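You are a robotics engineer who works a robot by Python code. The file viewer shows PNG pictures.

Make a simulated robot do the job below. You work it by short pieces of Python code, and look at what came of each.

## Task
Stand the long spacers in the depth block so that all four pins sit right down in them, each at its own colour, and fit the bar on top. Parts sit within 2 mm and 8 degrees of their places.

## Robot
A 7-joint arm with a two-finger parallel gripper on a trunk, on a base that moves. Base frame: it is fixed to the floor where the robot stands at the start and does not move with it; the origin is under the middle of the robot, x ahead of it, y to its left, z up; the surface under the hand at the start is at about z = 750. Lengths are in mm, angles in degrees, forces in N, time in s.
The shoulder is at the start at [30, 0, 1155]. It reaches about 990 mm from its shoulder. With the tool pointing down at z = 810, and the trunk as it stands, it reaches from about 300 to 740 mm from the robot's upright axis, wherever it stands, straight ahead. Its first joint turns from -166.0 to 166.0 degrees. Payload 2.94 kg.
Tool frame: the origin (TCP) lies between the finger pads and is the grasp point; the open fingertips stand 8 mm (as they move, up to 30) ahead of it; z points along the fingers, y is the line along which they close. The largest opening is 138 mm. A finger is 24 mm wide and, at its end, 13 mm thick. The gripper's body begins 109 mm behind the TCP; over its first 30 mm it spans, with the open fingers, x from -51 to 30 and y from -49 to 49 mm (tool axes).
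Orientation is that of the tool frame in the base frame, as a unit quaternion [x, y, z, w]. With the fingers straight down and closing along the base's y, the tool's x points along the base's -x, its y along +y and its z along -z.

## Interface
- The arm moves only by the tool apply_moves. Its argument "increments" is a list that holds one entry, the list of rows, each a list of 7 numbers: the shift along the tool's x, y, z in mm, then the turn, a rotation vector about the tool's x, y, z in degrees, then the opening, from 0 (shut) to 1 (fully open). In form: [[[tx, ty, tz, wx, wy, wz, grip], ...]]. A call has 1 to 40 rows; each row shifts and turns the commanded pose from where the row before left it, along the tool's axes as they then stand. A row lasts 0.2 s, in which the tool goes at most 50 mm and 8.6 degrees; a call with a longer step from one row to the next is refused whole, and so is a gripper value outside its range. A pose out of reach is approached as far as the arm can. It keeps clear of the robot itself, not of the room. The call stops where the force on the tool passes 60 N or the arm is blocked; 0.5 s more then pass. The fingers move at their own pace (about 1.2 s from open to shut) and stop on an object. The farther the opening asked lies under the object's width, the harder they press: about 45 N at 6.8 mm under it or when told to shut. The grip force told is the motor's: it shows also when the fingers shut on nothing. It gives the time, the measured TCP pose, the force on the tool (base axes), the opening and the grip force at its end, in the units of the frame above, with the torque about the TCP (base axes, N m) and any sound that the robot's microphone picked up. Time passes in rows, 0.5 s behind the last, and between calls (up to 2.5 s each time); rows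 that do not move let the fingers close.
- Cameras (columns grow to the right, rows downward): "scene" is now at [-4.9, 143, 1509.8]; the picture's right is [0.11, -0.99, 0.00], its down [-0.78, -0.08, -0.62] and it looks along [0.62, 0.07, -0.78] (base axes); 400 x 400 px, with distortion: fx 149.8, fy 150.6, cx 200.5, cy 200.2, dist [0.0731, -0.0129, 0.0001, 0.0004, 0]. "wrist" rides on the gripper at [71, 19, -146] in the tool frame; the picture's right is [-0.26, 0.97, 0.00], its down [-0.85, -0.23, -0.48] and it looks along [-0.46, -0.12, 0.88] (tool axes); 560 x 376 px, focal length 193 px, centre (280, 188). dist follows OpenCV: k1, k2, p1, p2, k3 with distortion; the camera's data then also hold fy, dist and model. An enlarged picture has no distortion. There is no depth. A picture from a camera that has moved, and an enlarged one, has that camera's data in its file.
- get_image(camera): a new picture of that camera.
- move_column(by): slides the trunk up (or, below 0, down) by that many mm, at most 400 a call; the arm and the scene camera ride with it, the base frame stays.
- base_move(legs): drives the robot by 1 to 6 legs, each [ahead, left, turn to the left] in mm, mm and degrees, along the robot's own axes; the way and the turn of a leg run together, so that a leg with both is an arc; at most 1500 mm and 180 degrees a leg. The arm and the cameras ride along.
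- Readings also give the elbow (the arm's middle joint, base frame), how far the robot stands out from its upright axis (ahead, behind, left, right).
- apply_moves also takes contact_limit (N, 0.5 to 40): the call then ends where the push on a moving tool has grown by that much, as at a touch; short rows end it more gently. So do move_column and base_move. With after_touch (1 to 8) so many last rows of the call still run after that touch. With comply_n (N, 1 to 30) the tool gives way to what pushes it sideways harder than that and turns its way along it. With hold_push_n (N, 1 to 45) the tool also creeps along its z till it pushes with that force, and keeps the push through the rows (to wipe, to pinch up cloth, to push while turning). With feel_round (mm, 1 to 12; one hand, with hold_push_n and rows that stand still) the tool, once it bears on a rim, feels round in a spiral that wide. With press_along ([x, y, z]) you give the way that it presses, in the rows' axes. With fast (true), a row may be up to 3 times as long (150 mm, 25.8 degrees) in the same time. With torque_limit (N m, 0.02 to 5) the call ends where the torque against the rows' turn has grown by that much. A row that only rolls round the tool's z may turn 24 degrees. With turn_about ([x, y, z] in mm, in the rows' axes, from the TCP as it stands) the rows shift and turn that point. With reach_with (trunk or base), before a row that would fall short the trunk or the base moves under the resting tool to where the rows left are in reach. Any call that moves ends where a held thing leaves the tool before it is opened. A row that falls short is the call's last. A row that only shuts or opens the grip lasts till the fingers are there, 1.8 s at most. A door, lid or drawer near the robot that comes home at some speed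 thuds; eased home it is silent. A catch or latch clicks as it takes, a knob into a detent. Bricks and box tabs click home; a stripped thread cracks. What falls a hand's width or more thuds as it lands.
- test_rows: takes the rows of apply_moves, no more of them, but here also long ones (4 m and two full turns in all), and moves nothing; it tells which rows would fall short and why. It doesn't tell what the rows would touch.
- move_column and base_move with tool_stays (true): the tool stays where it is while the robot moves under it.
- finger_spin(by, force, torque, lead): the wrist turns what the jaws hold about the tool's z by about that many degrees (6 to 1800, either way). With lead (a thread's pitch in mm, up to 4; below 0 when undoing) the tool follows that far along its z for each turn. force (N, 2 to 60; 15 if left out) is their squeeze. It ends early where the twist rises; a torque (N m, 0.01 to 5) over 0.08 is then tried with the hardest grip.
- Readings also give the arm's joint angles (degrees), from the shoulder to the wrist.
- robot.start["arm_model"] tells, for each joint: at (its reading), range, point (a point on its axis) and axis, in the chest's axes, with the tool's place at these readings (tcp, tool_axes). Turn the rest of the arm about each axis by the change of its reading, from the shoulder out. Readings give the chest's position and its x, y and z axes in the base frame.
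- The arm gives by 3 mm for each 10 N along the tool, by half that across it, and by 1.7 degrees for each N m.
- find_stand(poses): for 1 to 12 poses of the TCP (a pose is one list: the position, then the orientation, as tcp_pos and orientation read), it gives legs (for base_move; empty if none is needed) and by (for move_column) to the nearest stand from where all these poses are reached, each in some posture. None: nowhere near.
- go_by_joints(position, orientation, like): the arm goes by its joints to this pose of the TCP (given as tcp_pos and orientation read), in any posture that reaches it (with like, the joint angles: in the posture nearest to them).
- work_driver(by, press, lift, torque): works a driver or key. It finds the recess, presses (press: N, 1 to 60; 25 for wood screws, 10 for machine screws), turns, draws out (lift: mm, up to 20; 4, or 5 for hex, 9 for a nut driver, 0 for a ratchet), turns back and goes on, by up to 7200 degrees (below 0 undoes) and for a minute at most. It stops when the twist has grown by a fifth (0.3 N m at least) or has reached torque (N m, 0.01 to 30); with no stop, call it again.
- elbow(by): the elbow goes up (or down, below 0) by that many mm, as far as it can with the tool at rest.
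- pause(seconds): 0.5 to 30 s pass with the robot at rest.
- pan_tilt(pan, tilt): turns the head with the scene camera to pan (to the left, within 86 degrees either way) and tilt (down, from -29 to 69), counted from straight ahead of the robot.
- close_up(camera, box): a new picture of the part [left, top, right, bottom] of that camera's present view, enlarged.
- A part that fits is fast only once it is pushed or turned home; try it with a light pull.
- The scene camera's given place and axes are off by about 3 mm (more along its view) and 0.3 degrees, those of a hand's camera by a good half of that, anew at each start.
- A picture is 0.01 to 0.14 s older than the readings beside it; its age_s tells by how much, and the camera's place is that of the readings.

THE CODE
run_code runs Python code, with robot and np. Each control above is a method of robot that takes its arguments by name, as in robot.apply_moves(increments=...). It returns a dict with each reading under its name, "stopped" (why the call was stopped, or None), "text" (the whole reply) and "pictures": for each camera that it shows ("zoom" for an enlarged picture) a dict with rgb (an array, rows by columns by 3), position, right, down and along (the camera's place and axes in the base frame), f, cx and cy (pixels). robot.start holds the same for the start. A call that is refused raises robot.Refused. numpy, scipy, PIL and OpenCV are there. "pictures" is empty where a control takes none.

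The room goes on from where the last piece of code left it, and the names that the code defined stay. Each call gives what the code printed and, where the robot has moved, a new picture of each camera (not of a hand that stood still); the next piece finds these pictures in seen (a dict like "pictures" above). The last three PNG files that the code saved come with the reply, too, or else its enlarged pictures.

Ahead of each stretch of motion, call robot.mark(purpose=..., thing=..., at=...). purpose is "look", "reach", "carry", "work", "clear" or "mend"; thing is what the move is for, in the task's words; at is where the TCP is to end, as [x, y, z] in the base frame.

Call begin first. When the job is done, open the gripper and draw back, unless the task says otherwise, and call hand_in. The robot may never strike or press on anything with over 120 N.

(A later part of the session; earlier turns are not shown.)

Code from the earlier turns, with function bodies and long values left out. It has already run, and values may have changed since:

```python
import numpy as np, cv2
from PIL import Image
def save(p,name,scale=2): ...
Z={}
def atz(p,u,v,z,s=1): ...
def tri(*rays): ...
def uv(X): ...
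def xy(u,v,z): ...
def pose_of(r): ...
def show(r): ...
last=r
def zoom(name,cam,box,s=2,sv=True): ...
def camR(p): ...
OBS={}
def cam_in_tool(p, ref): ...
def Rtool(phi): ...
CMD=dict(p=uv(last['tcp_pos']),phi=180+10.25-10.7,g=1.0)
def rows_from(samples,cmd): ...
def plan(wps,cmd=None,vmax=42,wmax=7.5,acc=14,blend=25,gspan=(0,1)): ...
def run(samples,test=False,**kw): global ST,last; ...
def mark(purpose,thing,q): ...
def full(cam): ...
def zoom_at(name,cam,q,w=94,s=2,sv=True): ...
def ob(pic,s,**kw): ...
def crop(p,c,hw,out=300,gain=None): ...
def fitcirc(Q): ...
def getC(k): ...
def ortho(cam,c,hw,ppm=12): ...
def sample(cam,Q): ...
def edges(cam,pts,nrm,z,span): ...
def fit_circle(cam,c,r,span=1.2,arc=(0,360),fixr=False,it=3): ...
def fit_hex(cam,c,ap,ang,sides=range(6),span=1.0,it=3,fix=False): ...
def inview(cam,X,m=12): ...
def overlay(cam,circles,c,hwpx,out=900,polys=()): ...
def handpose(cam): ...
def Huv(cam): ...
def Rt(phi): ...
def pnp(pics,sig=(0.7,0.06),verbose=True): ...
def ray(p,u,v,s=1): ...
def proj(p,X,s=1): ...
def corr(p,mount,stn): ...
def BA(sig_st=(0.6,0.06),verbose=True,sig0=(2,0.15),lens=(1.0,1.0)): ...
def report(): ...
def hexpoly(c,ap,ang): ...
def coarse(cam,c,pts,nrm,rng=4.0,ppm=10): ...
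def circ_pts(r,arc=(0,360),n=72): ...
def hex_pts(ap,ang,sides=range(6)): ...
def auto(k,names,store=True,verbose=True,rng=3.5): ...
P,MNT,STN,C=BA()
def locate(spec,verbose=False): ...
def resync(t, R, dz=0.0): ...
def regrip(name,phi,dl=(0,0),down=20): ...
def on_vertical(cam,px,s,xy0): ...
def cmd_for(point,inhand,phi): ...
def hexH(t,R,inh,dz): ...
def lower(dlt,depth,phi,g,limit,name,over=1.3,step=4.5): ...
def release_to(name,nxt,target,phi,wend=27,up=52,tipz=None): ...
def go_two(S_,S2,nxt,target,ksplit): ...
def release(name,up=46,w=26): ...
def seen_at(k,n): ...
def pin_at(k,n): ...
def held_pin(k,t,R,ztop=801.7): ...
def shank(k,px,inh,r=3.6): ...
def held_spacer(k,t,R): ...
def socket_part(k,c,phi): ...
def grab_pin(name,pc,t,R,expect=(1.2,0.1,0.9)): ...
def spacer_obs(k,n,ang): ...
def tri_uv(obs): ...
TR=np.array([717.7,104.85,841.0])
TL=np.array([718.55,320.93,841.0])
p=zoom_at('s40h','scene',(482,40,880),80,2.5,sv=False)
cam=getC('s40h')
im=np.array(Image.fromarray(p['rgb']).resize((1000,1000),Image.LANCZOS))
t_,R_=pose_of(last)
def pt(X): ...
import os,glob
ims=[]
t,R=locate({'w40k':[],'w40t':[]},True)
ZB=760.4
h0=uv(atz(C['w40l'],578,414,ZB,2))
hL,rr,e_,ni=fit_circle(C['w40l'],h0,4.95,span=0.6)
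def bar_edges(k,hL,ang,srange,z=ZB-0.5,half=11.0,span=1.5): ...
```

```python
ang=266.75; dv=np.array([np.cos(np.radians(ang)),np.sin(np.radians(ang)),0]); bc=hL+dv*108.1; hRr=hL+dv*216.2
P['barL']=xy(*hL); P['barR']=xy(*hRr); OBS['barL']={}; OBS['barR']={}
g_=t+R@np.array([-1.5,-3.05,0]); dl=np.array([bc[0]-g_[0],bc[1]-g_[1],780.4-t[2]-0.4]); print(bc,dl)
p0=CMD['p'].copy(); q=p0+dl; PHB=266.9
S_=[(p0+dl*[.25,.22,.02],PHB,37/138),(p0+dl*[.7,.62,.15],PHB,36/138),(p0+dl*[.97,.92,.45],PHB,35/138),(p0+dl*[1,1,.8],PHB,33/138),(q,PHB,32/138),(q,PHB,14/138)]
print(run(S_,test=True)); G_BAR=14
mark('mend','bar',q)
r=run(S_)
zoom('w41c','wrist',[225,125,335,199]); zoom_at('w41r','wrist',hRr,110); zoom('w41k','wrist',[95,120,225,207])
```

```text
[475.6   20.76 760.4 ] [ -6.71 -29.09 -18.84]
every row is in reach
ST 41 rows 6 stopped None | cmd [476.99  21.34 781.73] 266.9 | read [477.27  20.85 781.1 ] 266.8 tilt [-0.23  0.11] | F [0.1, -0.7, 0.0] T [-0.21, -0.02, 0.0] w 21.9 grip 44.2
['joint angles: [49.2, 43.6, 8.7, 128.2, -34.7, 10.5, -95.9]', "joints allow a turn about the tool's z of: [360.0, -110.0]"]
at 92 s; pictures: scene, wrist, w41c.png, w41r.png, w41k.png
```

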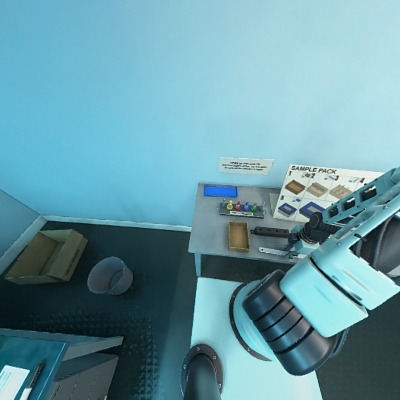

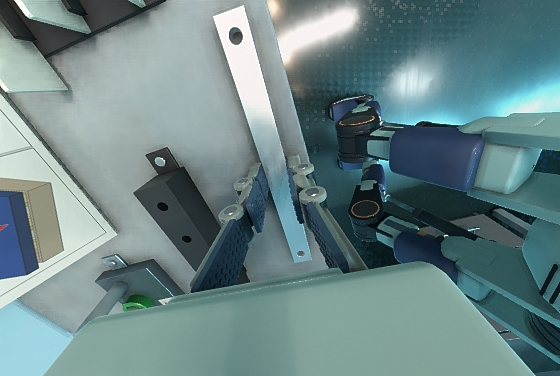

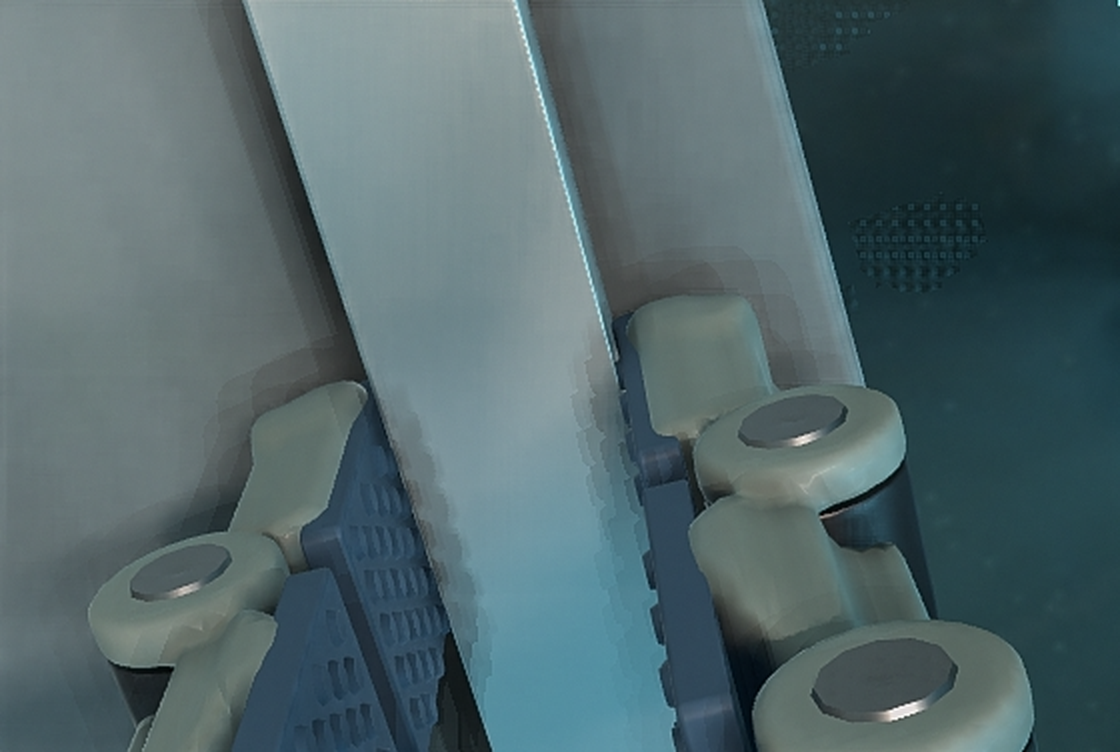

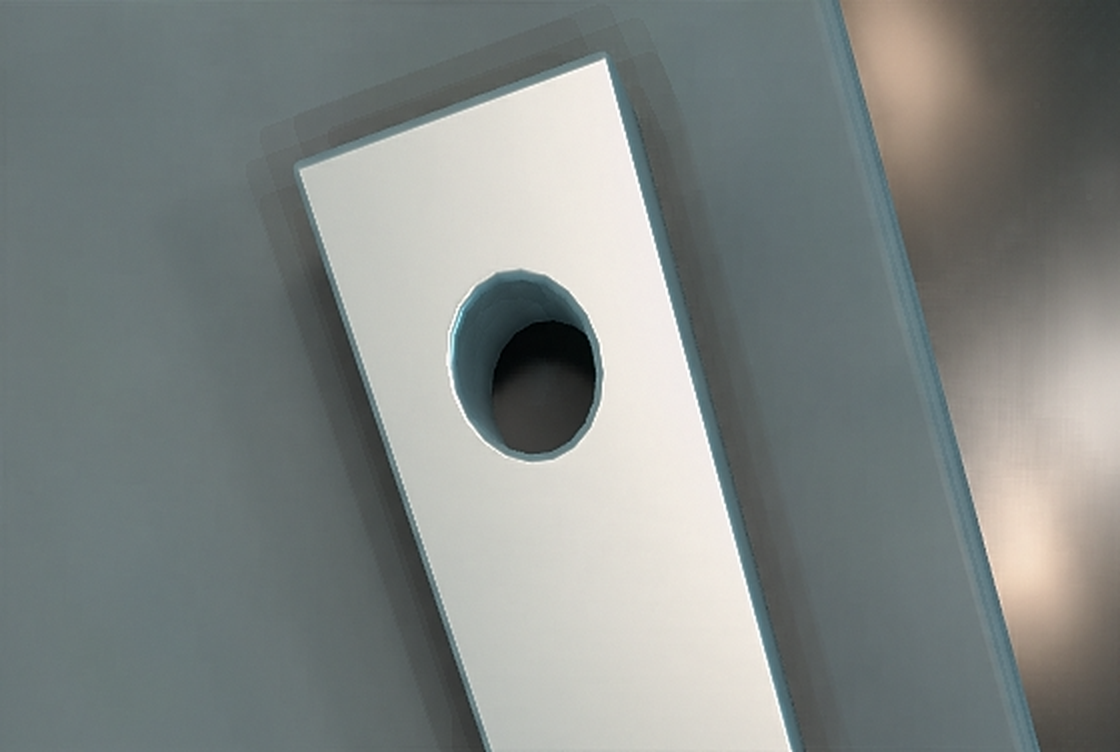

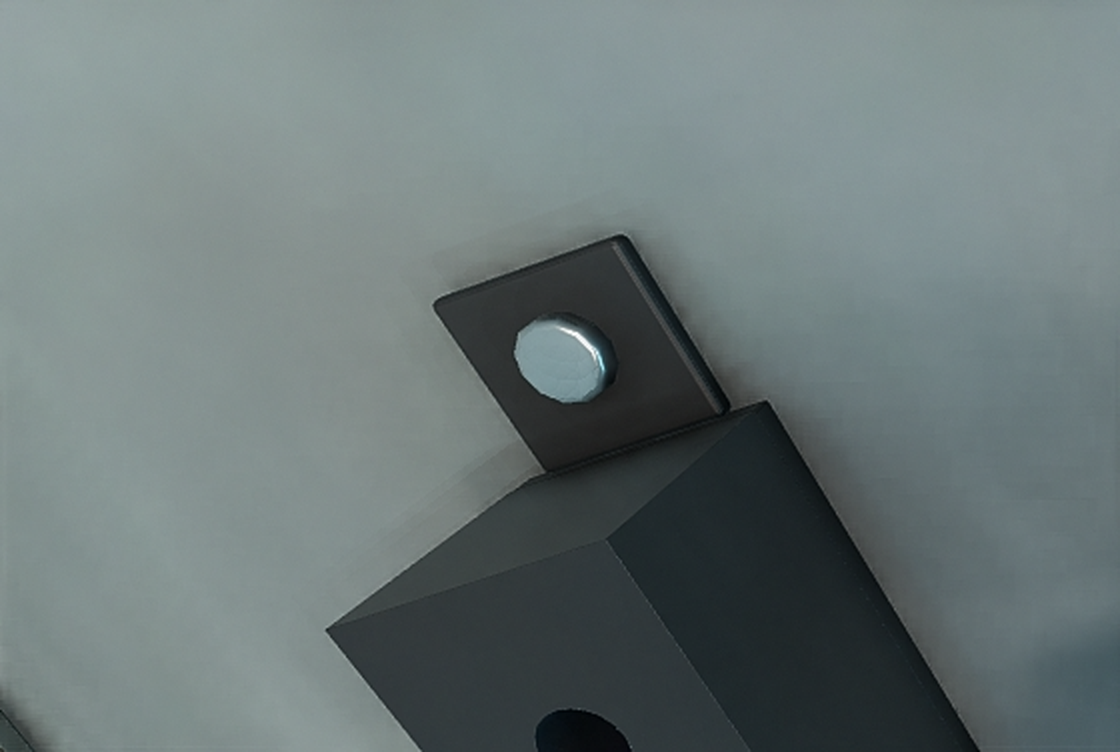

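```python
ob('w41k',2,rbR=(557,362),rk1=(326,629),rk2=(607,539))
zoom_at('w41l','wrist',hL,94,sv=False)
t,R=locate({'w41k':[]},True)
def hole(k,c0):
    c_,sc_=coarse(C[k],c0,*circ_pts(4.95),3.0); cc,rr,e_,ni=fit_circle(C[k],c_,4.95,span=0.45); print(k,cc,'r %.2f e %.2f'%(rr,e_)); return cc
a_,b_=hole('w41l',hL),hole('w41r',hRr); HL=R.T@(a_-t); HR=R.T@(b_-t); print(HL,HR,np.linalg.norm(HL-HR))
BARC=(HL+HR)/2; dphi=np.degrees(np.arctan2((HR-HL)[1],(HR-HL)[0])); print(BARC,dphi)
post_ang=np.degrees(np.arctan2(*(TR-TL)[:2][::-1]))%360; PHP=post_ang+dphi+0.05; print(post_ang,PHP)
OFF=np.array([1.0,1.6,0.5]); q=cmd_for((TL+TR)/2+[0,0,10.3+7],BARC,PHP); p0=CMD['p'].copy(); print(q)
S_=plan([(p0[0],p0[1],870,PHB,G_BAR),(p0[0]+70,p0[1]+90,905,PHB+1,G_BAR),(q[0],q[1],908,PHP,G_BAR),(*q,PHP,G_BAR)],blend=[45,40,22],acc=10,vmax=38)
for s_ in S_: print(s_[0],round(s_[1],1),'right end',(s_[0]+Rt(s_[1])@(HR+[14,0,10]))) 
print(run(S_,test=True))
print('poster corner',uv(atz(C['w40f'],232,408,750,2)))
```

```text
pnp [-1.53 -0.89 -0.36 -0.03  0.03 -0.01] [('rbR', [0.1, -3.2]), ('rk1', [-0.2, 0.4]), ('rk2', [0.4, 0.8])]
hand [473.02  19.94 780.46] tilt [-0.19 -0.02] phi 266.84 cmd-grip [0.99 0.06 1.28]
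w41l [482.18 128.81 760.4 ] r 4.85 e 0.04
w41r [469.71 -86.75 760.4 ] r 5.12 e 0.04
[-109.21   -3.2    19.99] [106.71  -2.64  20.11] 215.92021997045742
[-1.25 -2.92 20.05] 0.1484930183881169
269.7746151361393 269.97310815452744
[719.1  214.74 878.85]
[476.99  21.34 787.3 ] 266.9 right end [473.1  -99.33 757.2 ]
[476.99  21.34 802.16] 266.9 right end [473.1  -99.33 772.06]
[477.    21.35 826.31] 266.9 right end [473.11 -99.32 796.2 ]
[481.97  27.75 858.32] 267.0 right end [478.24 -92.93 828.21]
[498.45  48.93 880.3 ] 267.2 right end [495.21 -71.76 850.19]
[519.08  75.46 891.05] 267.5 right end [516.46 -45.25 860.94]
[541.37 101.2  900.14] 267.8 right end [539.4  -19.52 870.03]
[568.23 123.48 904.93] 268.2 right end [566.99   2.75 874.82]
[598.18 142.09 905.89] 268.5 right end [597.7   21.36 875.79]
[628.43 160.27 906.42] 268.9 right end [628.72  39.53 876.31]
[658.68 178.44 906.95] 269.2 right end [659.74  57.71 876.84]
[687.34 195.65 907.45] 269.6 right end [689.12  74.93 877.34]
[709.56 209.   906.61] 269.9 right end [711.9   88.29 876.5 ]
[719.09 214.73 893.71] 270.0 right end [721.68  94.02 863.6 ]
[719.1  214.74 882.56] 270.0 right end [721.69  94.03 852.46]
[719.1  214.74 878.85] 270.0 right end [721.69  94.03 848.74]
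every row is in reach
poster corner [682.14  37.26 750.  ]
at 92 s; pictures: scene, wrist, 298_zoom.png
```

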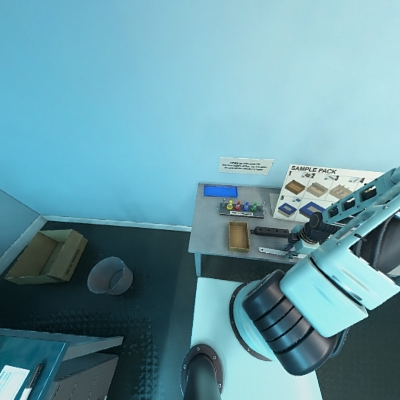

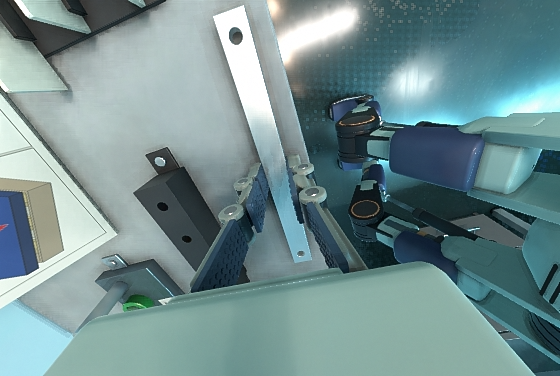

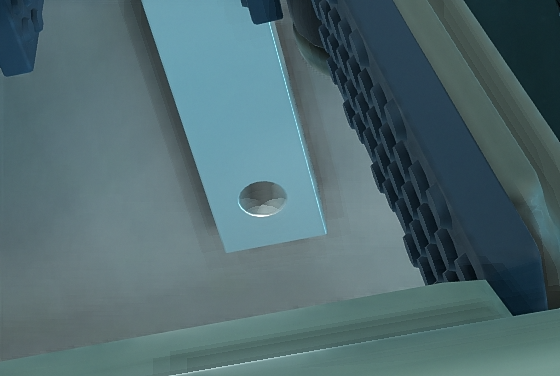

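```python
mark('carry','bar',q)
r=run(S_)
zoom('w42r','wrist',[185,0,295,74]); zoom('w42l','wrist',[255,205,349,268]); zoom_at('s42a','scene',(719,213,820),54,2.5)
```

```text
ST 42 rows 16 stopped None | cmd [719.1  214.74 878.85] 270.0 | read [718.2  214.99 880.8 ] 270.0 tilt [ 0.23 -0.1 ] | F [0.1, 0.1, -1.7] T [0.03, 0.01, -0.02] w 21.9 grip 43.5
['joint angles: [21.6, 43.4, 22.8, 100.0, -24.0, 41.3, -76.5]', "joints allow a turn about the tool's z of: [310.0, -120.0]"]
at 95 s; pictures: scene, wrist, w42r.png, w42l.png, s42a.png
```

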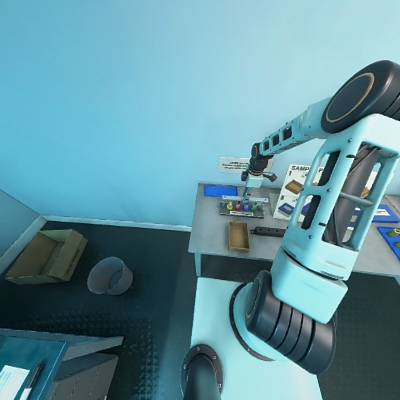

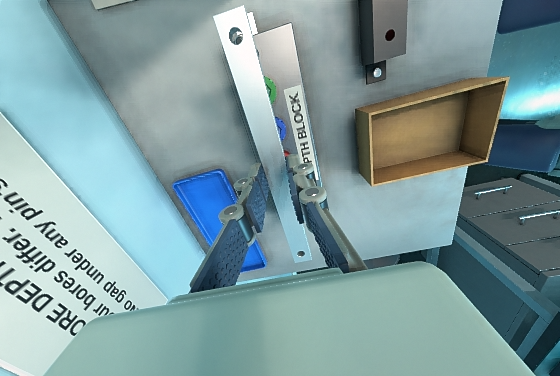

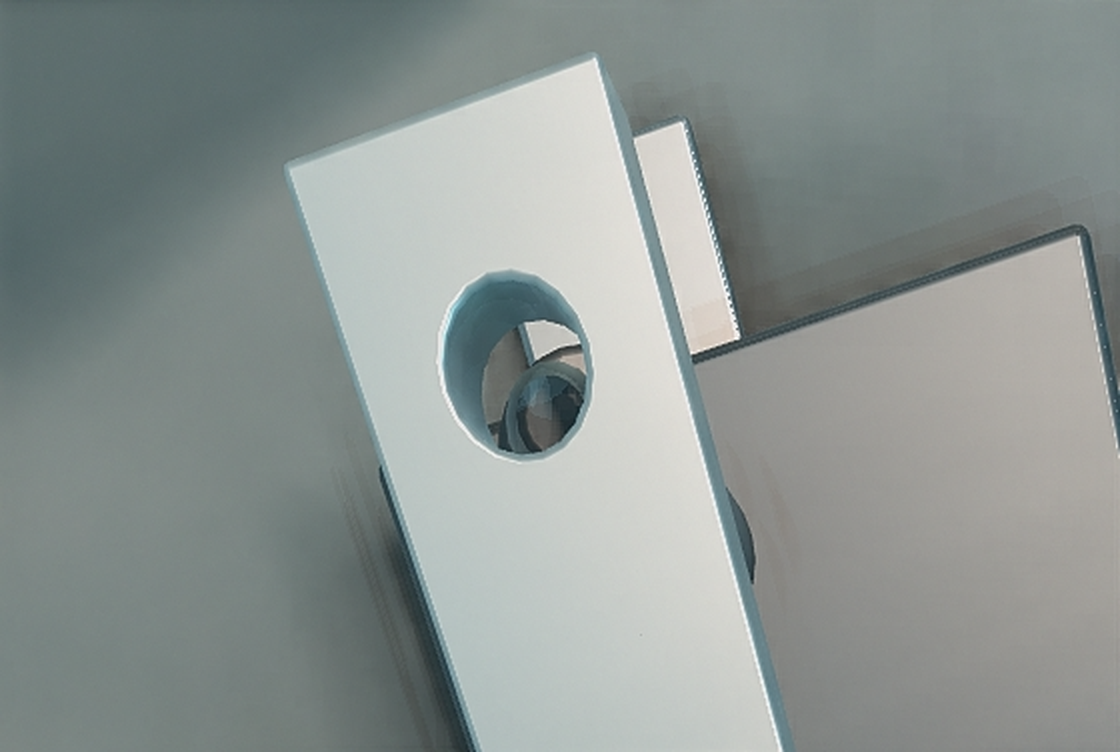

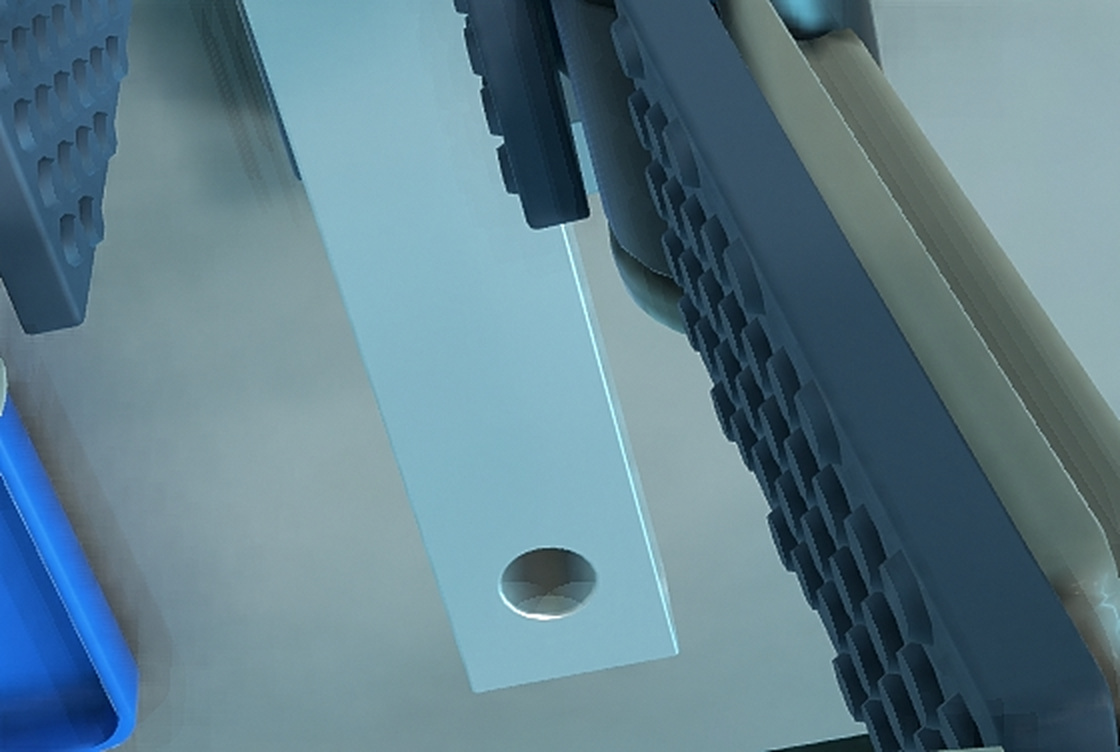

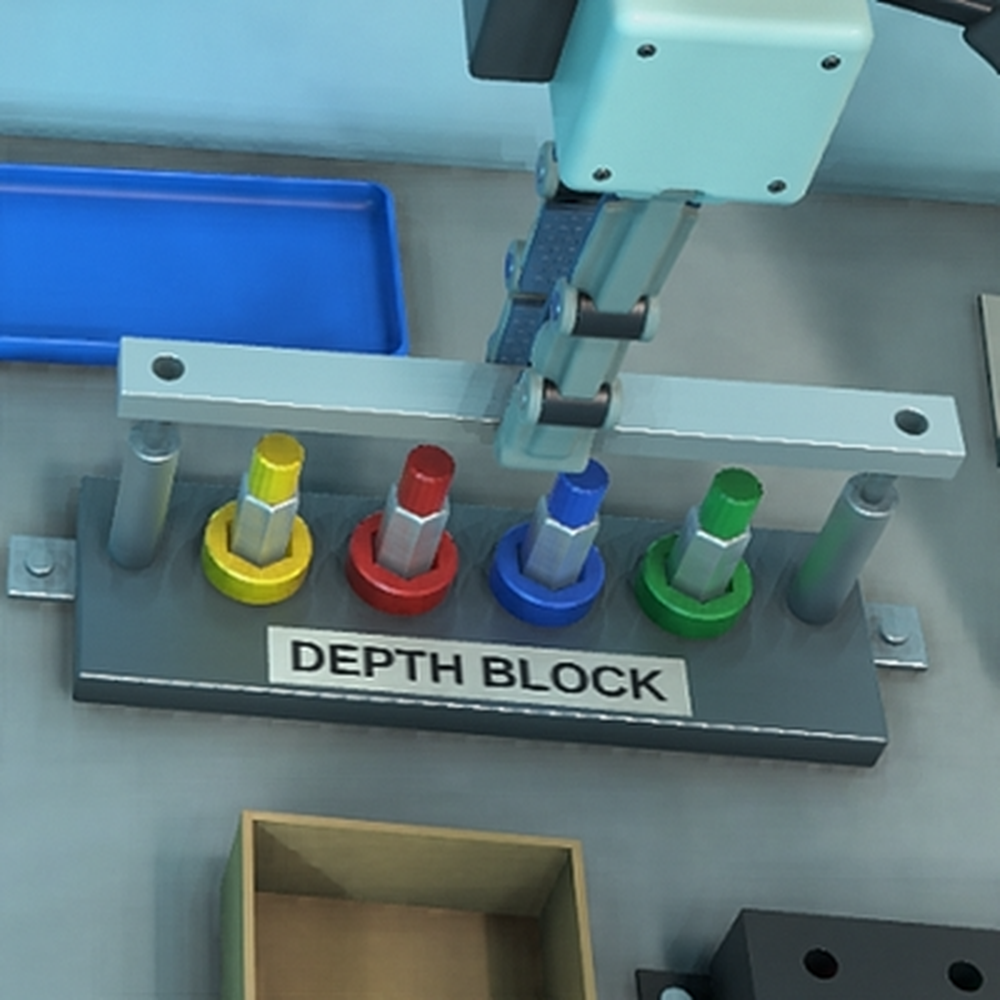

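```python
zoom_at('w42h','wrist',uv(P['hR']),94,sv=False); zoom('w42b','wrist',[250,75,360,215])
```

```text
at 95 s; pictures: w42b.png
```

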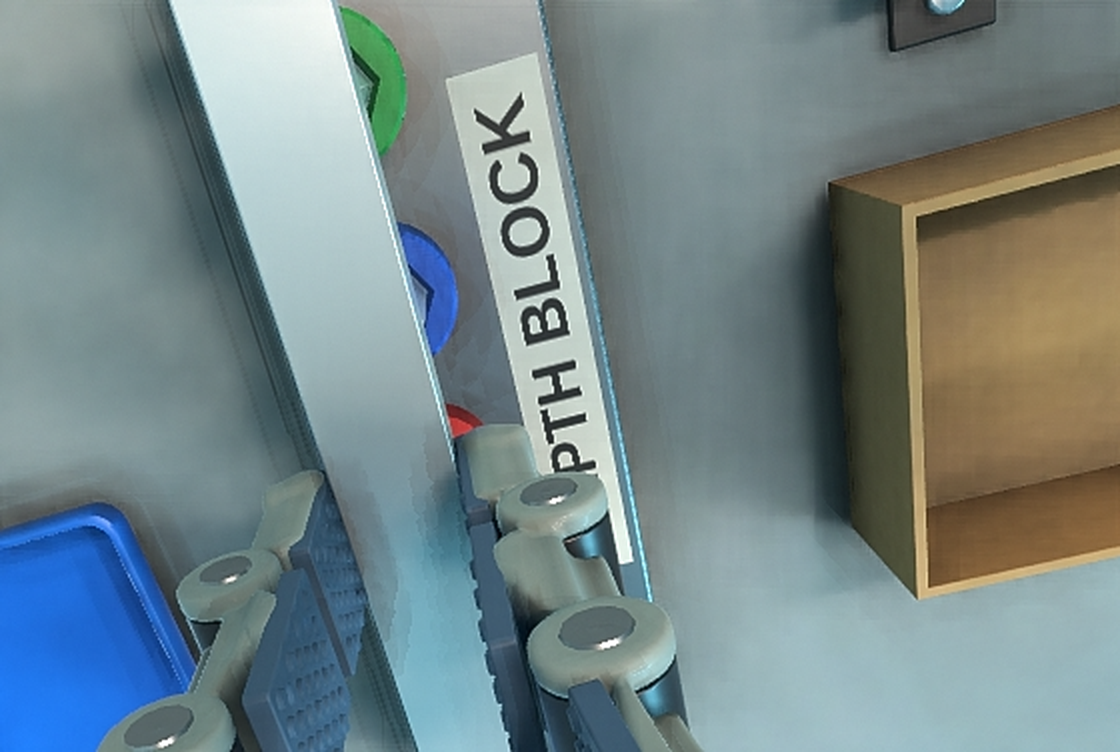

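```python
ob('w42b',2,lb2=(445,79),lb3=(536,52),lb4=(633,562))
t,R=locate({'w42h':['hR'],'w42b':[]},True)
a_,b_=hole('w42l',t+R@HL),hole('w42r',t+R@HR)
print('pred',t+R@HL,t+R@HR); print('posts',TL,TR); print('corr L',(TL-a_)[:2],'corr R',(TR-b_)[:2])
im1=overlay(C['w42r'],[(*TR,2.7,(255,0,255)),(*TR[:2],838.5,4.0,(255,255,0)),(*b_,5,(0,255,0)),(*b_[:2],b_[2]-10.2,4.9,(0,255,255))],b_,70,600)
print('tip seen',uv(atz(C['w42r'],547,411,841,2)))
sc=getC('s42a'); ref=getC('s40a')
dL=uv(atz(ref,151,357,841,2.5))-TL; dR=uv(atz(ref,939,417,841,2.5))-TR
print('scene: hole L',uv(atz(sc,168,368,a_[2],2.5))-dL,'hole R',uv(atz(sc,910,422,b_[2],2.5))-dR)
Image.fromarray(im1).save('chk.png')
```

```text
w42h hR [2.78 1.26] score 0.93 r 4.75 e 0.002 n 90 ok
pnp [-1.74 -1.4   1.07 -0.04  0.05  0.01] [('hR', [0.0, -0.0]), ('lb2', [-0.3, 0.2]), ('lb3', [0.1, 0.3]), ('lb4', [-0.1, -0.1])]
hand [714.41 212.01 879.83] tilt [ 0.12 -0.23] phi 269.98 cmd-grip [ 1.79  1.23 -0.98]
w42l [717.73 321.19 859.4 ] r 4.78 e 0.04
w42r [716.96 105.07 860.16] r 4.96 e 0.08
pred [717.7  321.14 859.4 ] [717.06 105.22 860.16]
posts [718.55 320.93 841.  ] [717.7  104.85 841.  ]
corr L [ 0.82 -0.26] corr R [ 0.74 -0.22]
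tip seen [718.35 104.07 841.  ]
scene: hole L [717.34 320.7  859.4 ] hole R [716.56 105.27 860.16]
at 95 s; pictures: chk.png
```

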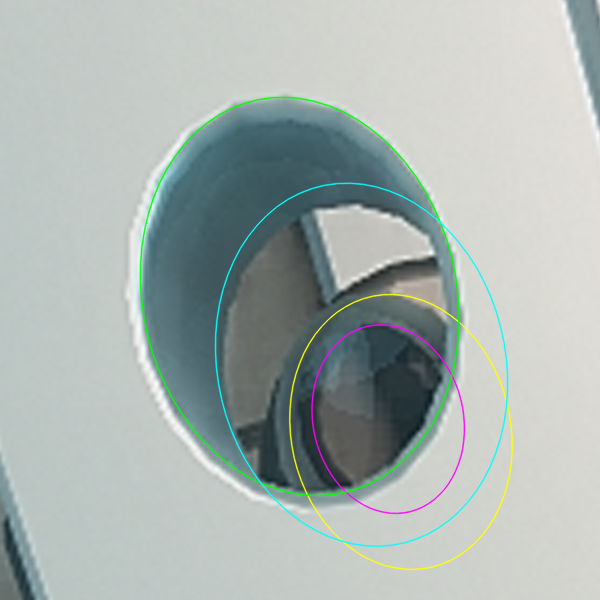

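```python
r=lower((0.55,-0.2),(a_[2]+b_[2])/2-10.3-823.4,PHP,G_BAR,6,'bar',over=1.0)
zoom('w43r','wrist',[185,0,295,74]); zoom('w43l','wrist',[255,205,349,268]); zoom_at('s43a','scene',(719,213,810),54,2.5)
zoom_at('w43h','wrist',uv(P['hR']),94,sv=False); zoom('w43b','wrist',[250,70,360,220],sv=False)
```

```text
ST 43 rows 10 stopped stopped in row 10: the force on the tool changed by as much as was asked; the commanded pose now lies on the row's line, as far along as the tool got | cmd [719.65 214.54 851.77] 270.0 | read [717.91 214.54 856.2 ] 270.0 tilt [0.25 0.06] | F [0.8, -0.8, -0.5] T [0.1, 0.02, -0.02] w 21.9 grip 44.3
['joint angles: [20.7, 46.2, 21.6, 99.6, -25.1, 38.9, -75.8]', "joints allow a turn about the tool's z of: [310.0, -120.0]", "stopped in row 10: the force on the tool changed by as much as was asked; the commanded pose now lies on the row's line, as far along as the tool got"]
at 98 s; pictures: scene, wrist, w43r.png, w43l.png, s43a.png
```

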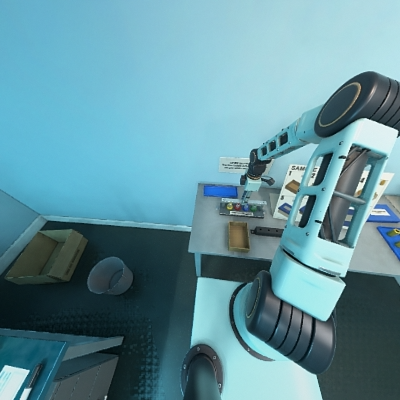

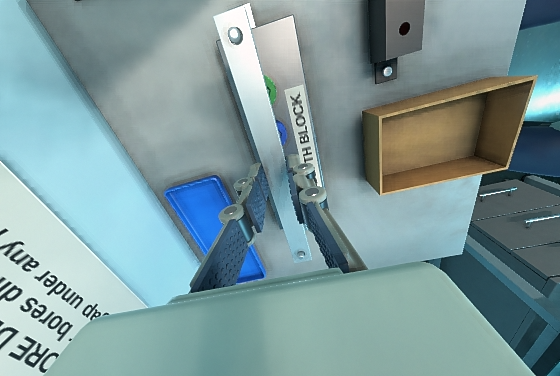

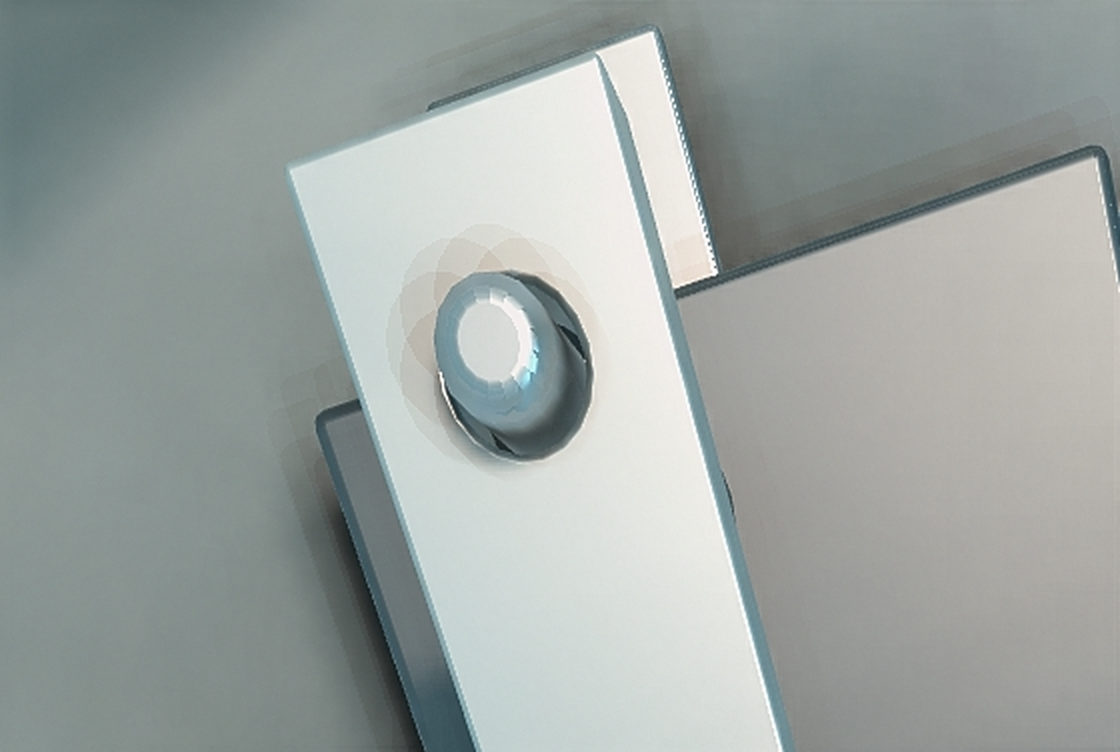

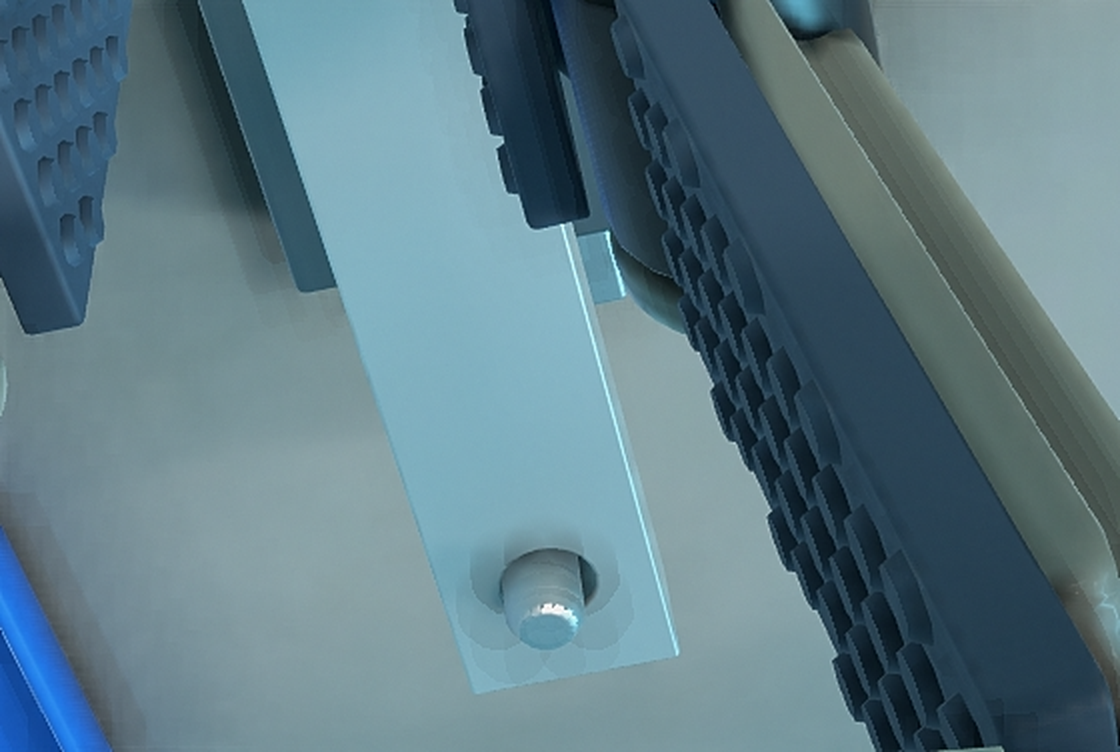

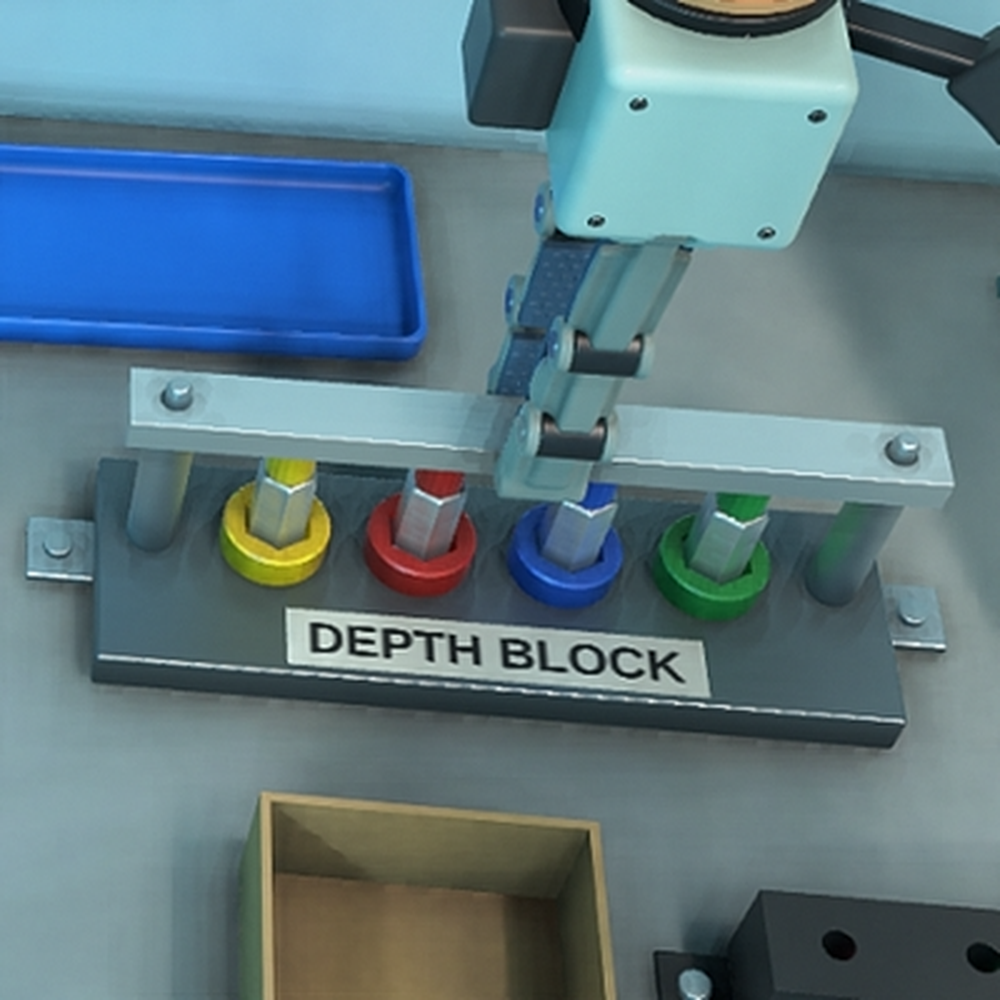

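```python
ob('w43r',2,tR=(490,340)); ob('w43l',2,tL=(547,629))
t,R=locate({'w43h':['hR'],'w43r':[],'w43l':[]},True)
print('bar top L',t+R@HL,'R',t+R@HR,'underside',(t+R@HL)[2]-10.3,(t+R@HR)[2]-10.3)
```

```text
w43h hR [1.28 0.18] score 0.93 r 4.79 e 0.002 n 90 ok
pnp [-1.73 -0.36 -1.1  -0.03  0.02  0.05] [('hR', [-0.0, -0.1]), ('tR', [0.6, 0.4]), ('tL', [-0.1, 0.1])]
hand [714.67 212.01 855.01] tilt [ 0.07 -0.1 ] phi 270.03 cmd-grip [ 2.08  1.02 -3.25]
bar top L [717.85 321.19 834.84] R [717.39 105.27 835.1 ] underside 824.5354014700039 824.795208136083
at 98 s; pictures: none, as the robot has not moved
```

```python
CMD['p'][2]=854.5; p0=CMD['p'].copy(); q=np.array([600,205,955.])
mark('clear','bar',q)
S_=[(p0,PHP,36/138)]+plan([(p0[0],p0[1],p0[2]+62,PHP,55),(*q,PHP,138)],cmd=dict(p=p0,phi=PHP,g=36/138),blend=35,acc=12)
r=run(S_)
zoom_at('s44a','scene',(719,213,810),54,2.5); zoom_at('w44a','wrist',(719,213,805),190); zoom_at('s44b','scene',(719,262,810),33,2.5)
```

```text
ST 44 rows 10 stopped None | cmd [600. 205. 955.] 270.0 | read [599.77 203.28 955.2 ] 269.9 tilt [0. 0.] | F [-0.8, 0.0, -0.8] T [0.0, -0.02, -0.04] w 138.1 grip 0.2
['joint angles: [32.6, 21.6, 28.8, 122.8, -16.4, 39.2, -83.1]', "joints allow a turn about the tool's z of: [330.0, -130.0]"]
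at 100 s; pictures: scene, wrist, s44a.png, w44a.png, s44b.png
```

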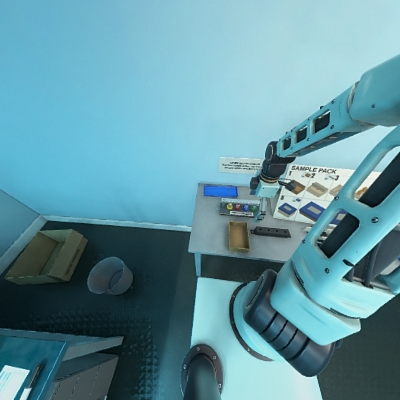

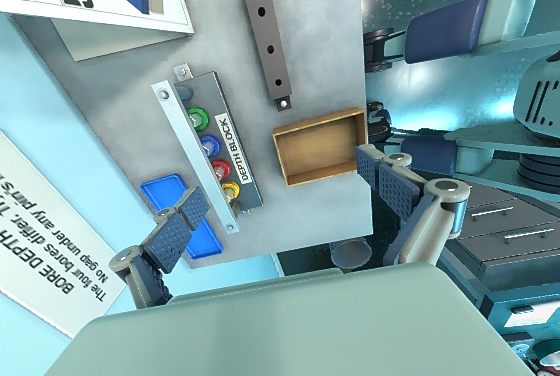

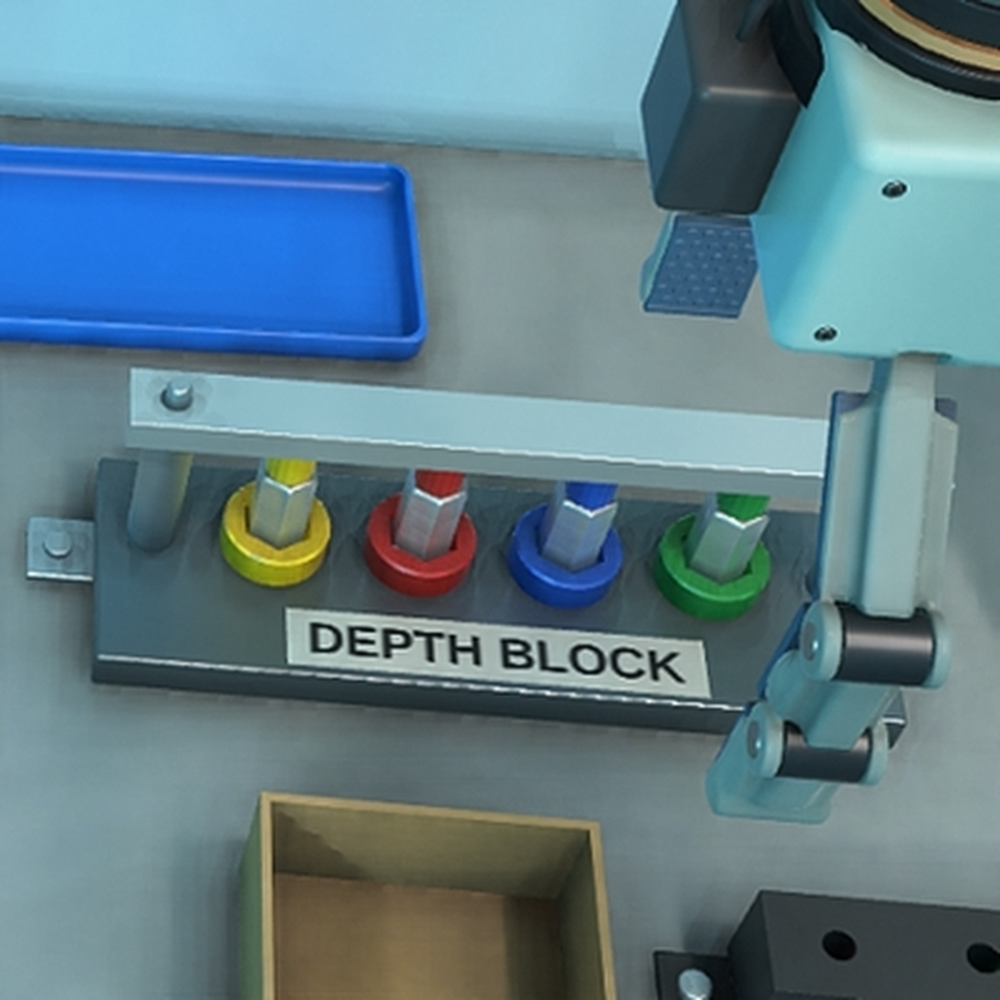

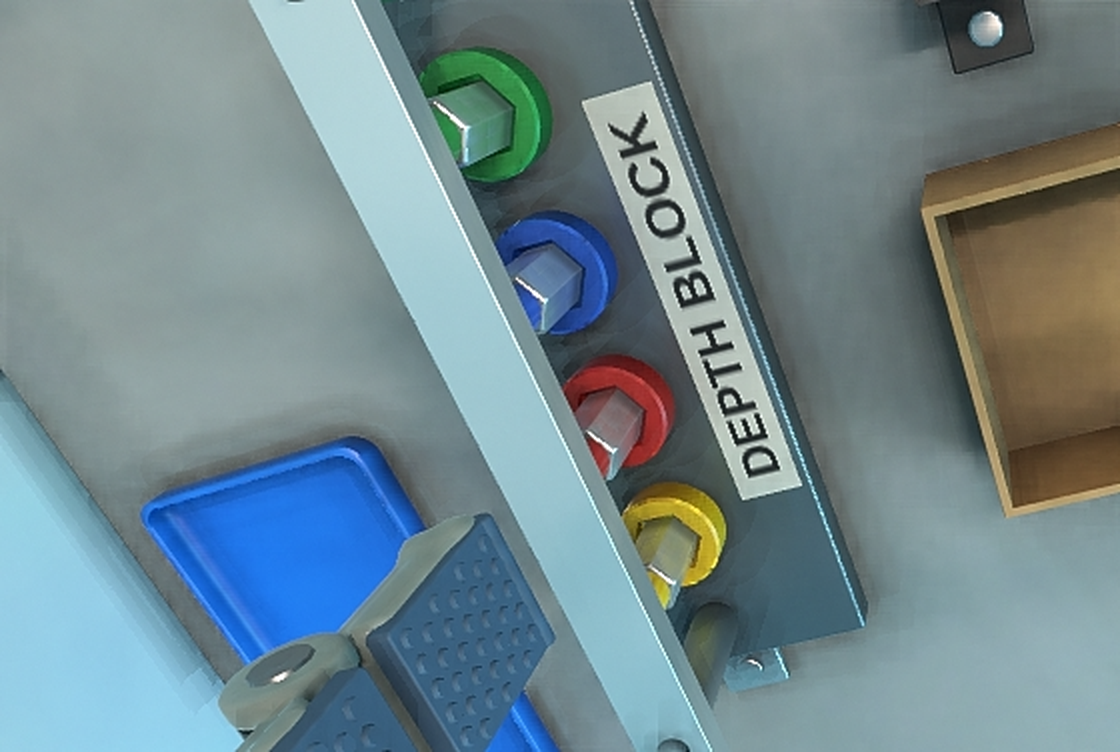

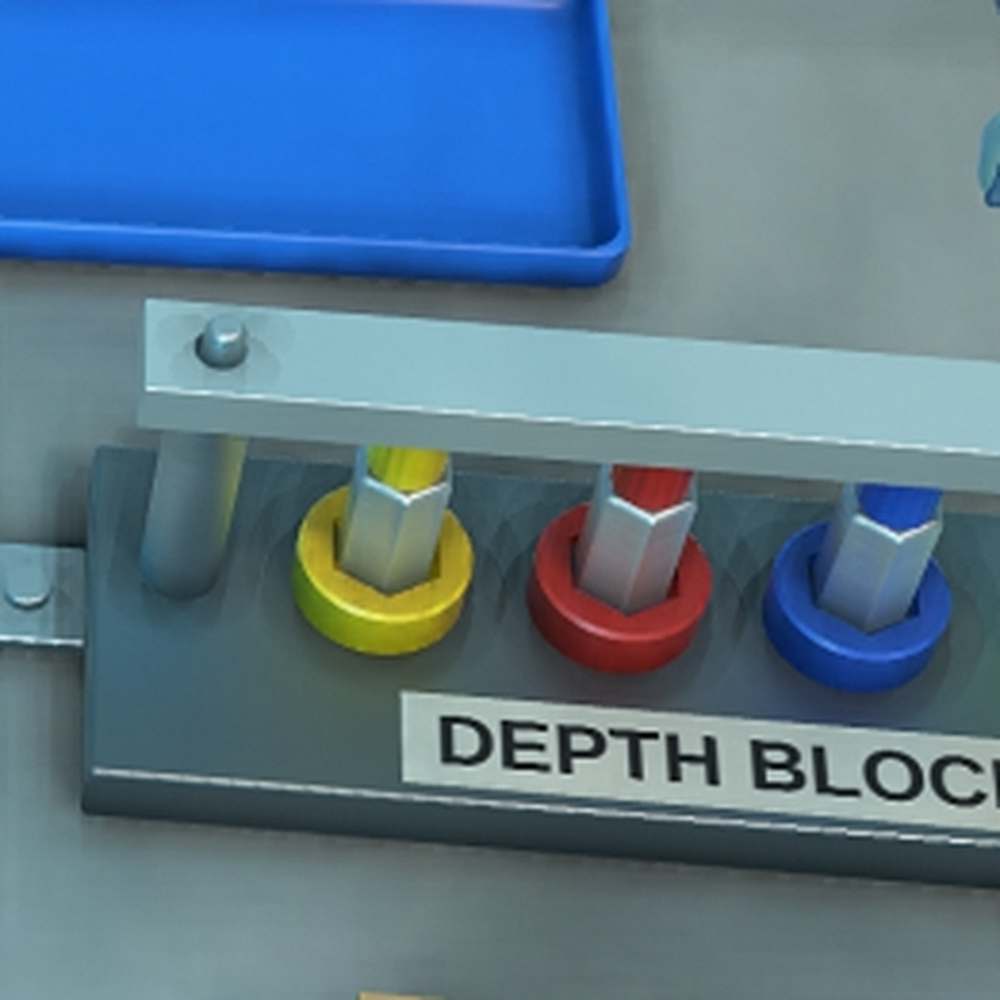

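```python
ref=getC('s40a')
def hz(cam,px,xy0,s=2.5):
    o,d_=ray(cam,px[0]+.5,px[1]+.5,s); o=uv(o); d_=uv(d_); k=((np.array(xy0)-o[:2])@d_[:2])/(d_[:2]@d_[:2]); return (o+k*d_)[2]
z0=np.mean([hz(ref,(151,357),TL[:2]),hz(ref,(939,417),TR[:2])])-841
print('pin tops',[round(hz(ref,px,uv(P[n])[:2])-z0,1) for n,px in dict(kY=(282,410),kR=(444,423),kB=(608,436),kG=(775,449)).items()])
print('shoulders',round(hz(ref,(146,395),TL[:2])-z0,1),round(hz(ref,(920,456),TR[:2])-z0,1),'side view',on_vertical(C['w40t'],(335,572),2,TR[:2])[2]-on_vertical(C['w40t'],(227,693),2,TR[:2])[2]+841)
c44=getC('s44a'); print('bar top at left hole',round(hz(c44,(176,398),TL[:2])-z0,1))
zoom_at('w44r','wrist',(718,105,835),94); zoom_at('w44l','wrist',(718,321,835),94); zoom('s44f','scene',[180,150,330,300],2.5)
```

```text
pin tops [np.float64(821.5), np.float64(821.1), np.float64(820.8), np.float64(820.8)]
shoulders 824.0 823.3 side view 823.189322878508
bar top at left hole 834.8
at 100 s; pictures: w44r.png, w44l.png, s44f.png
```

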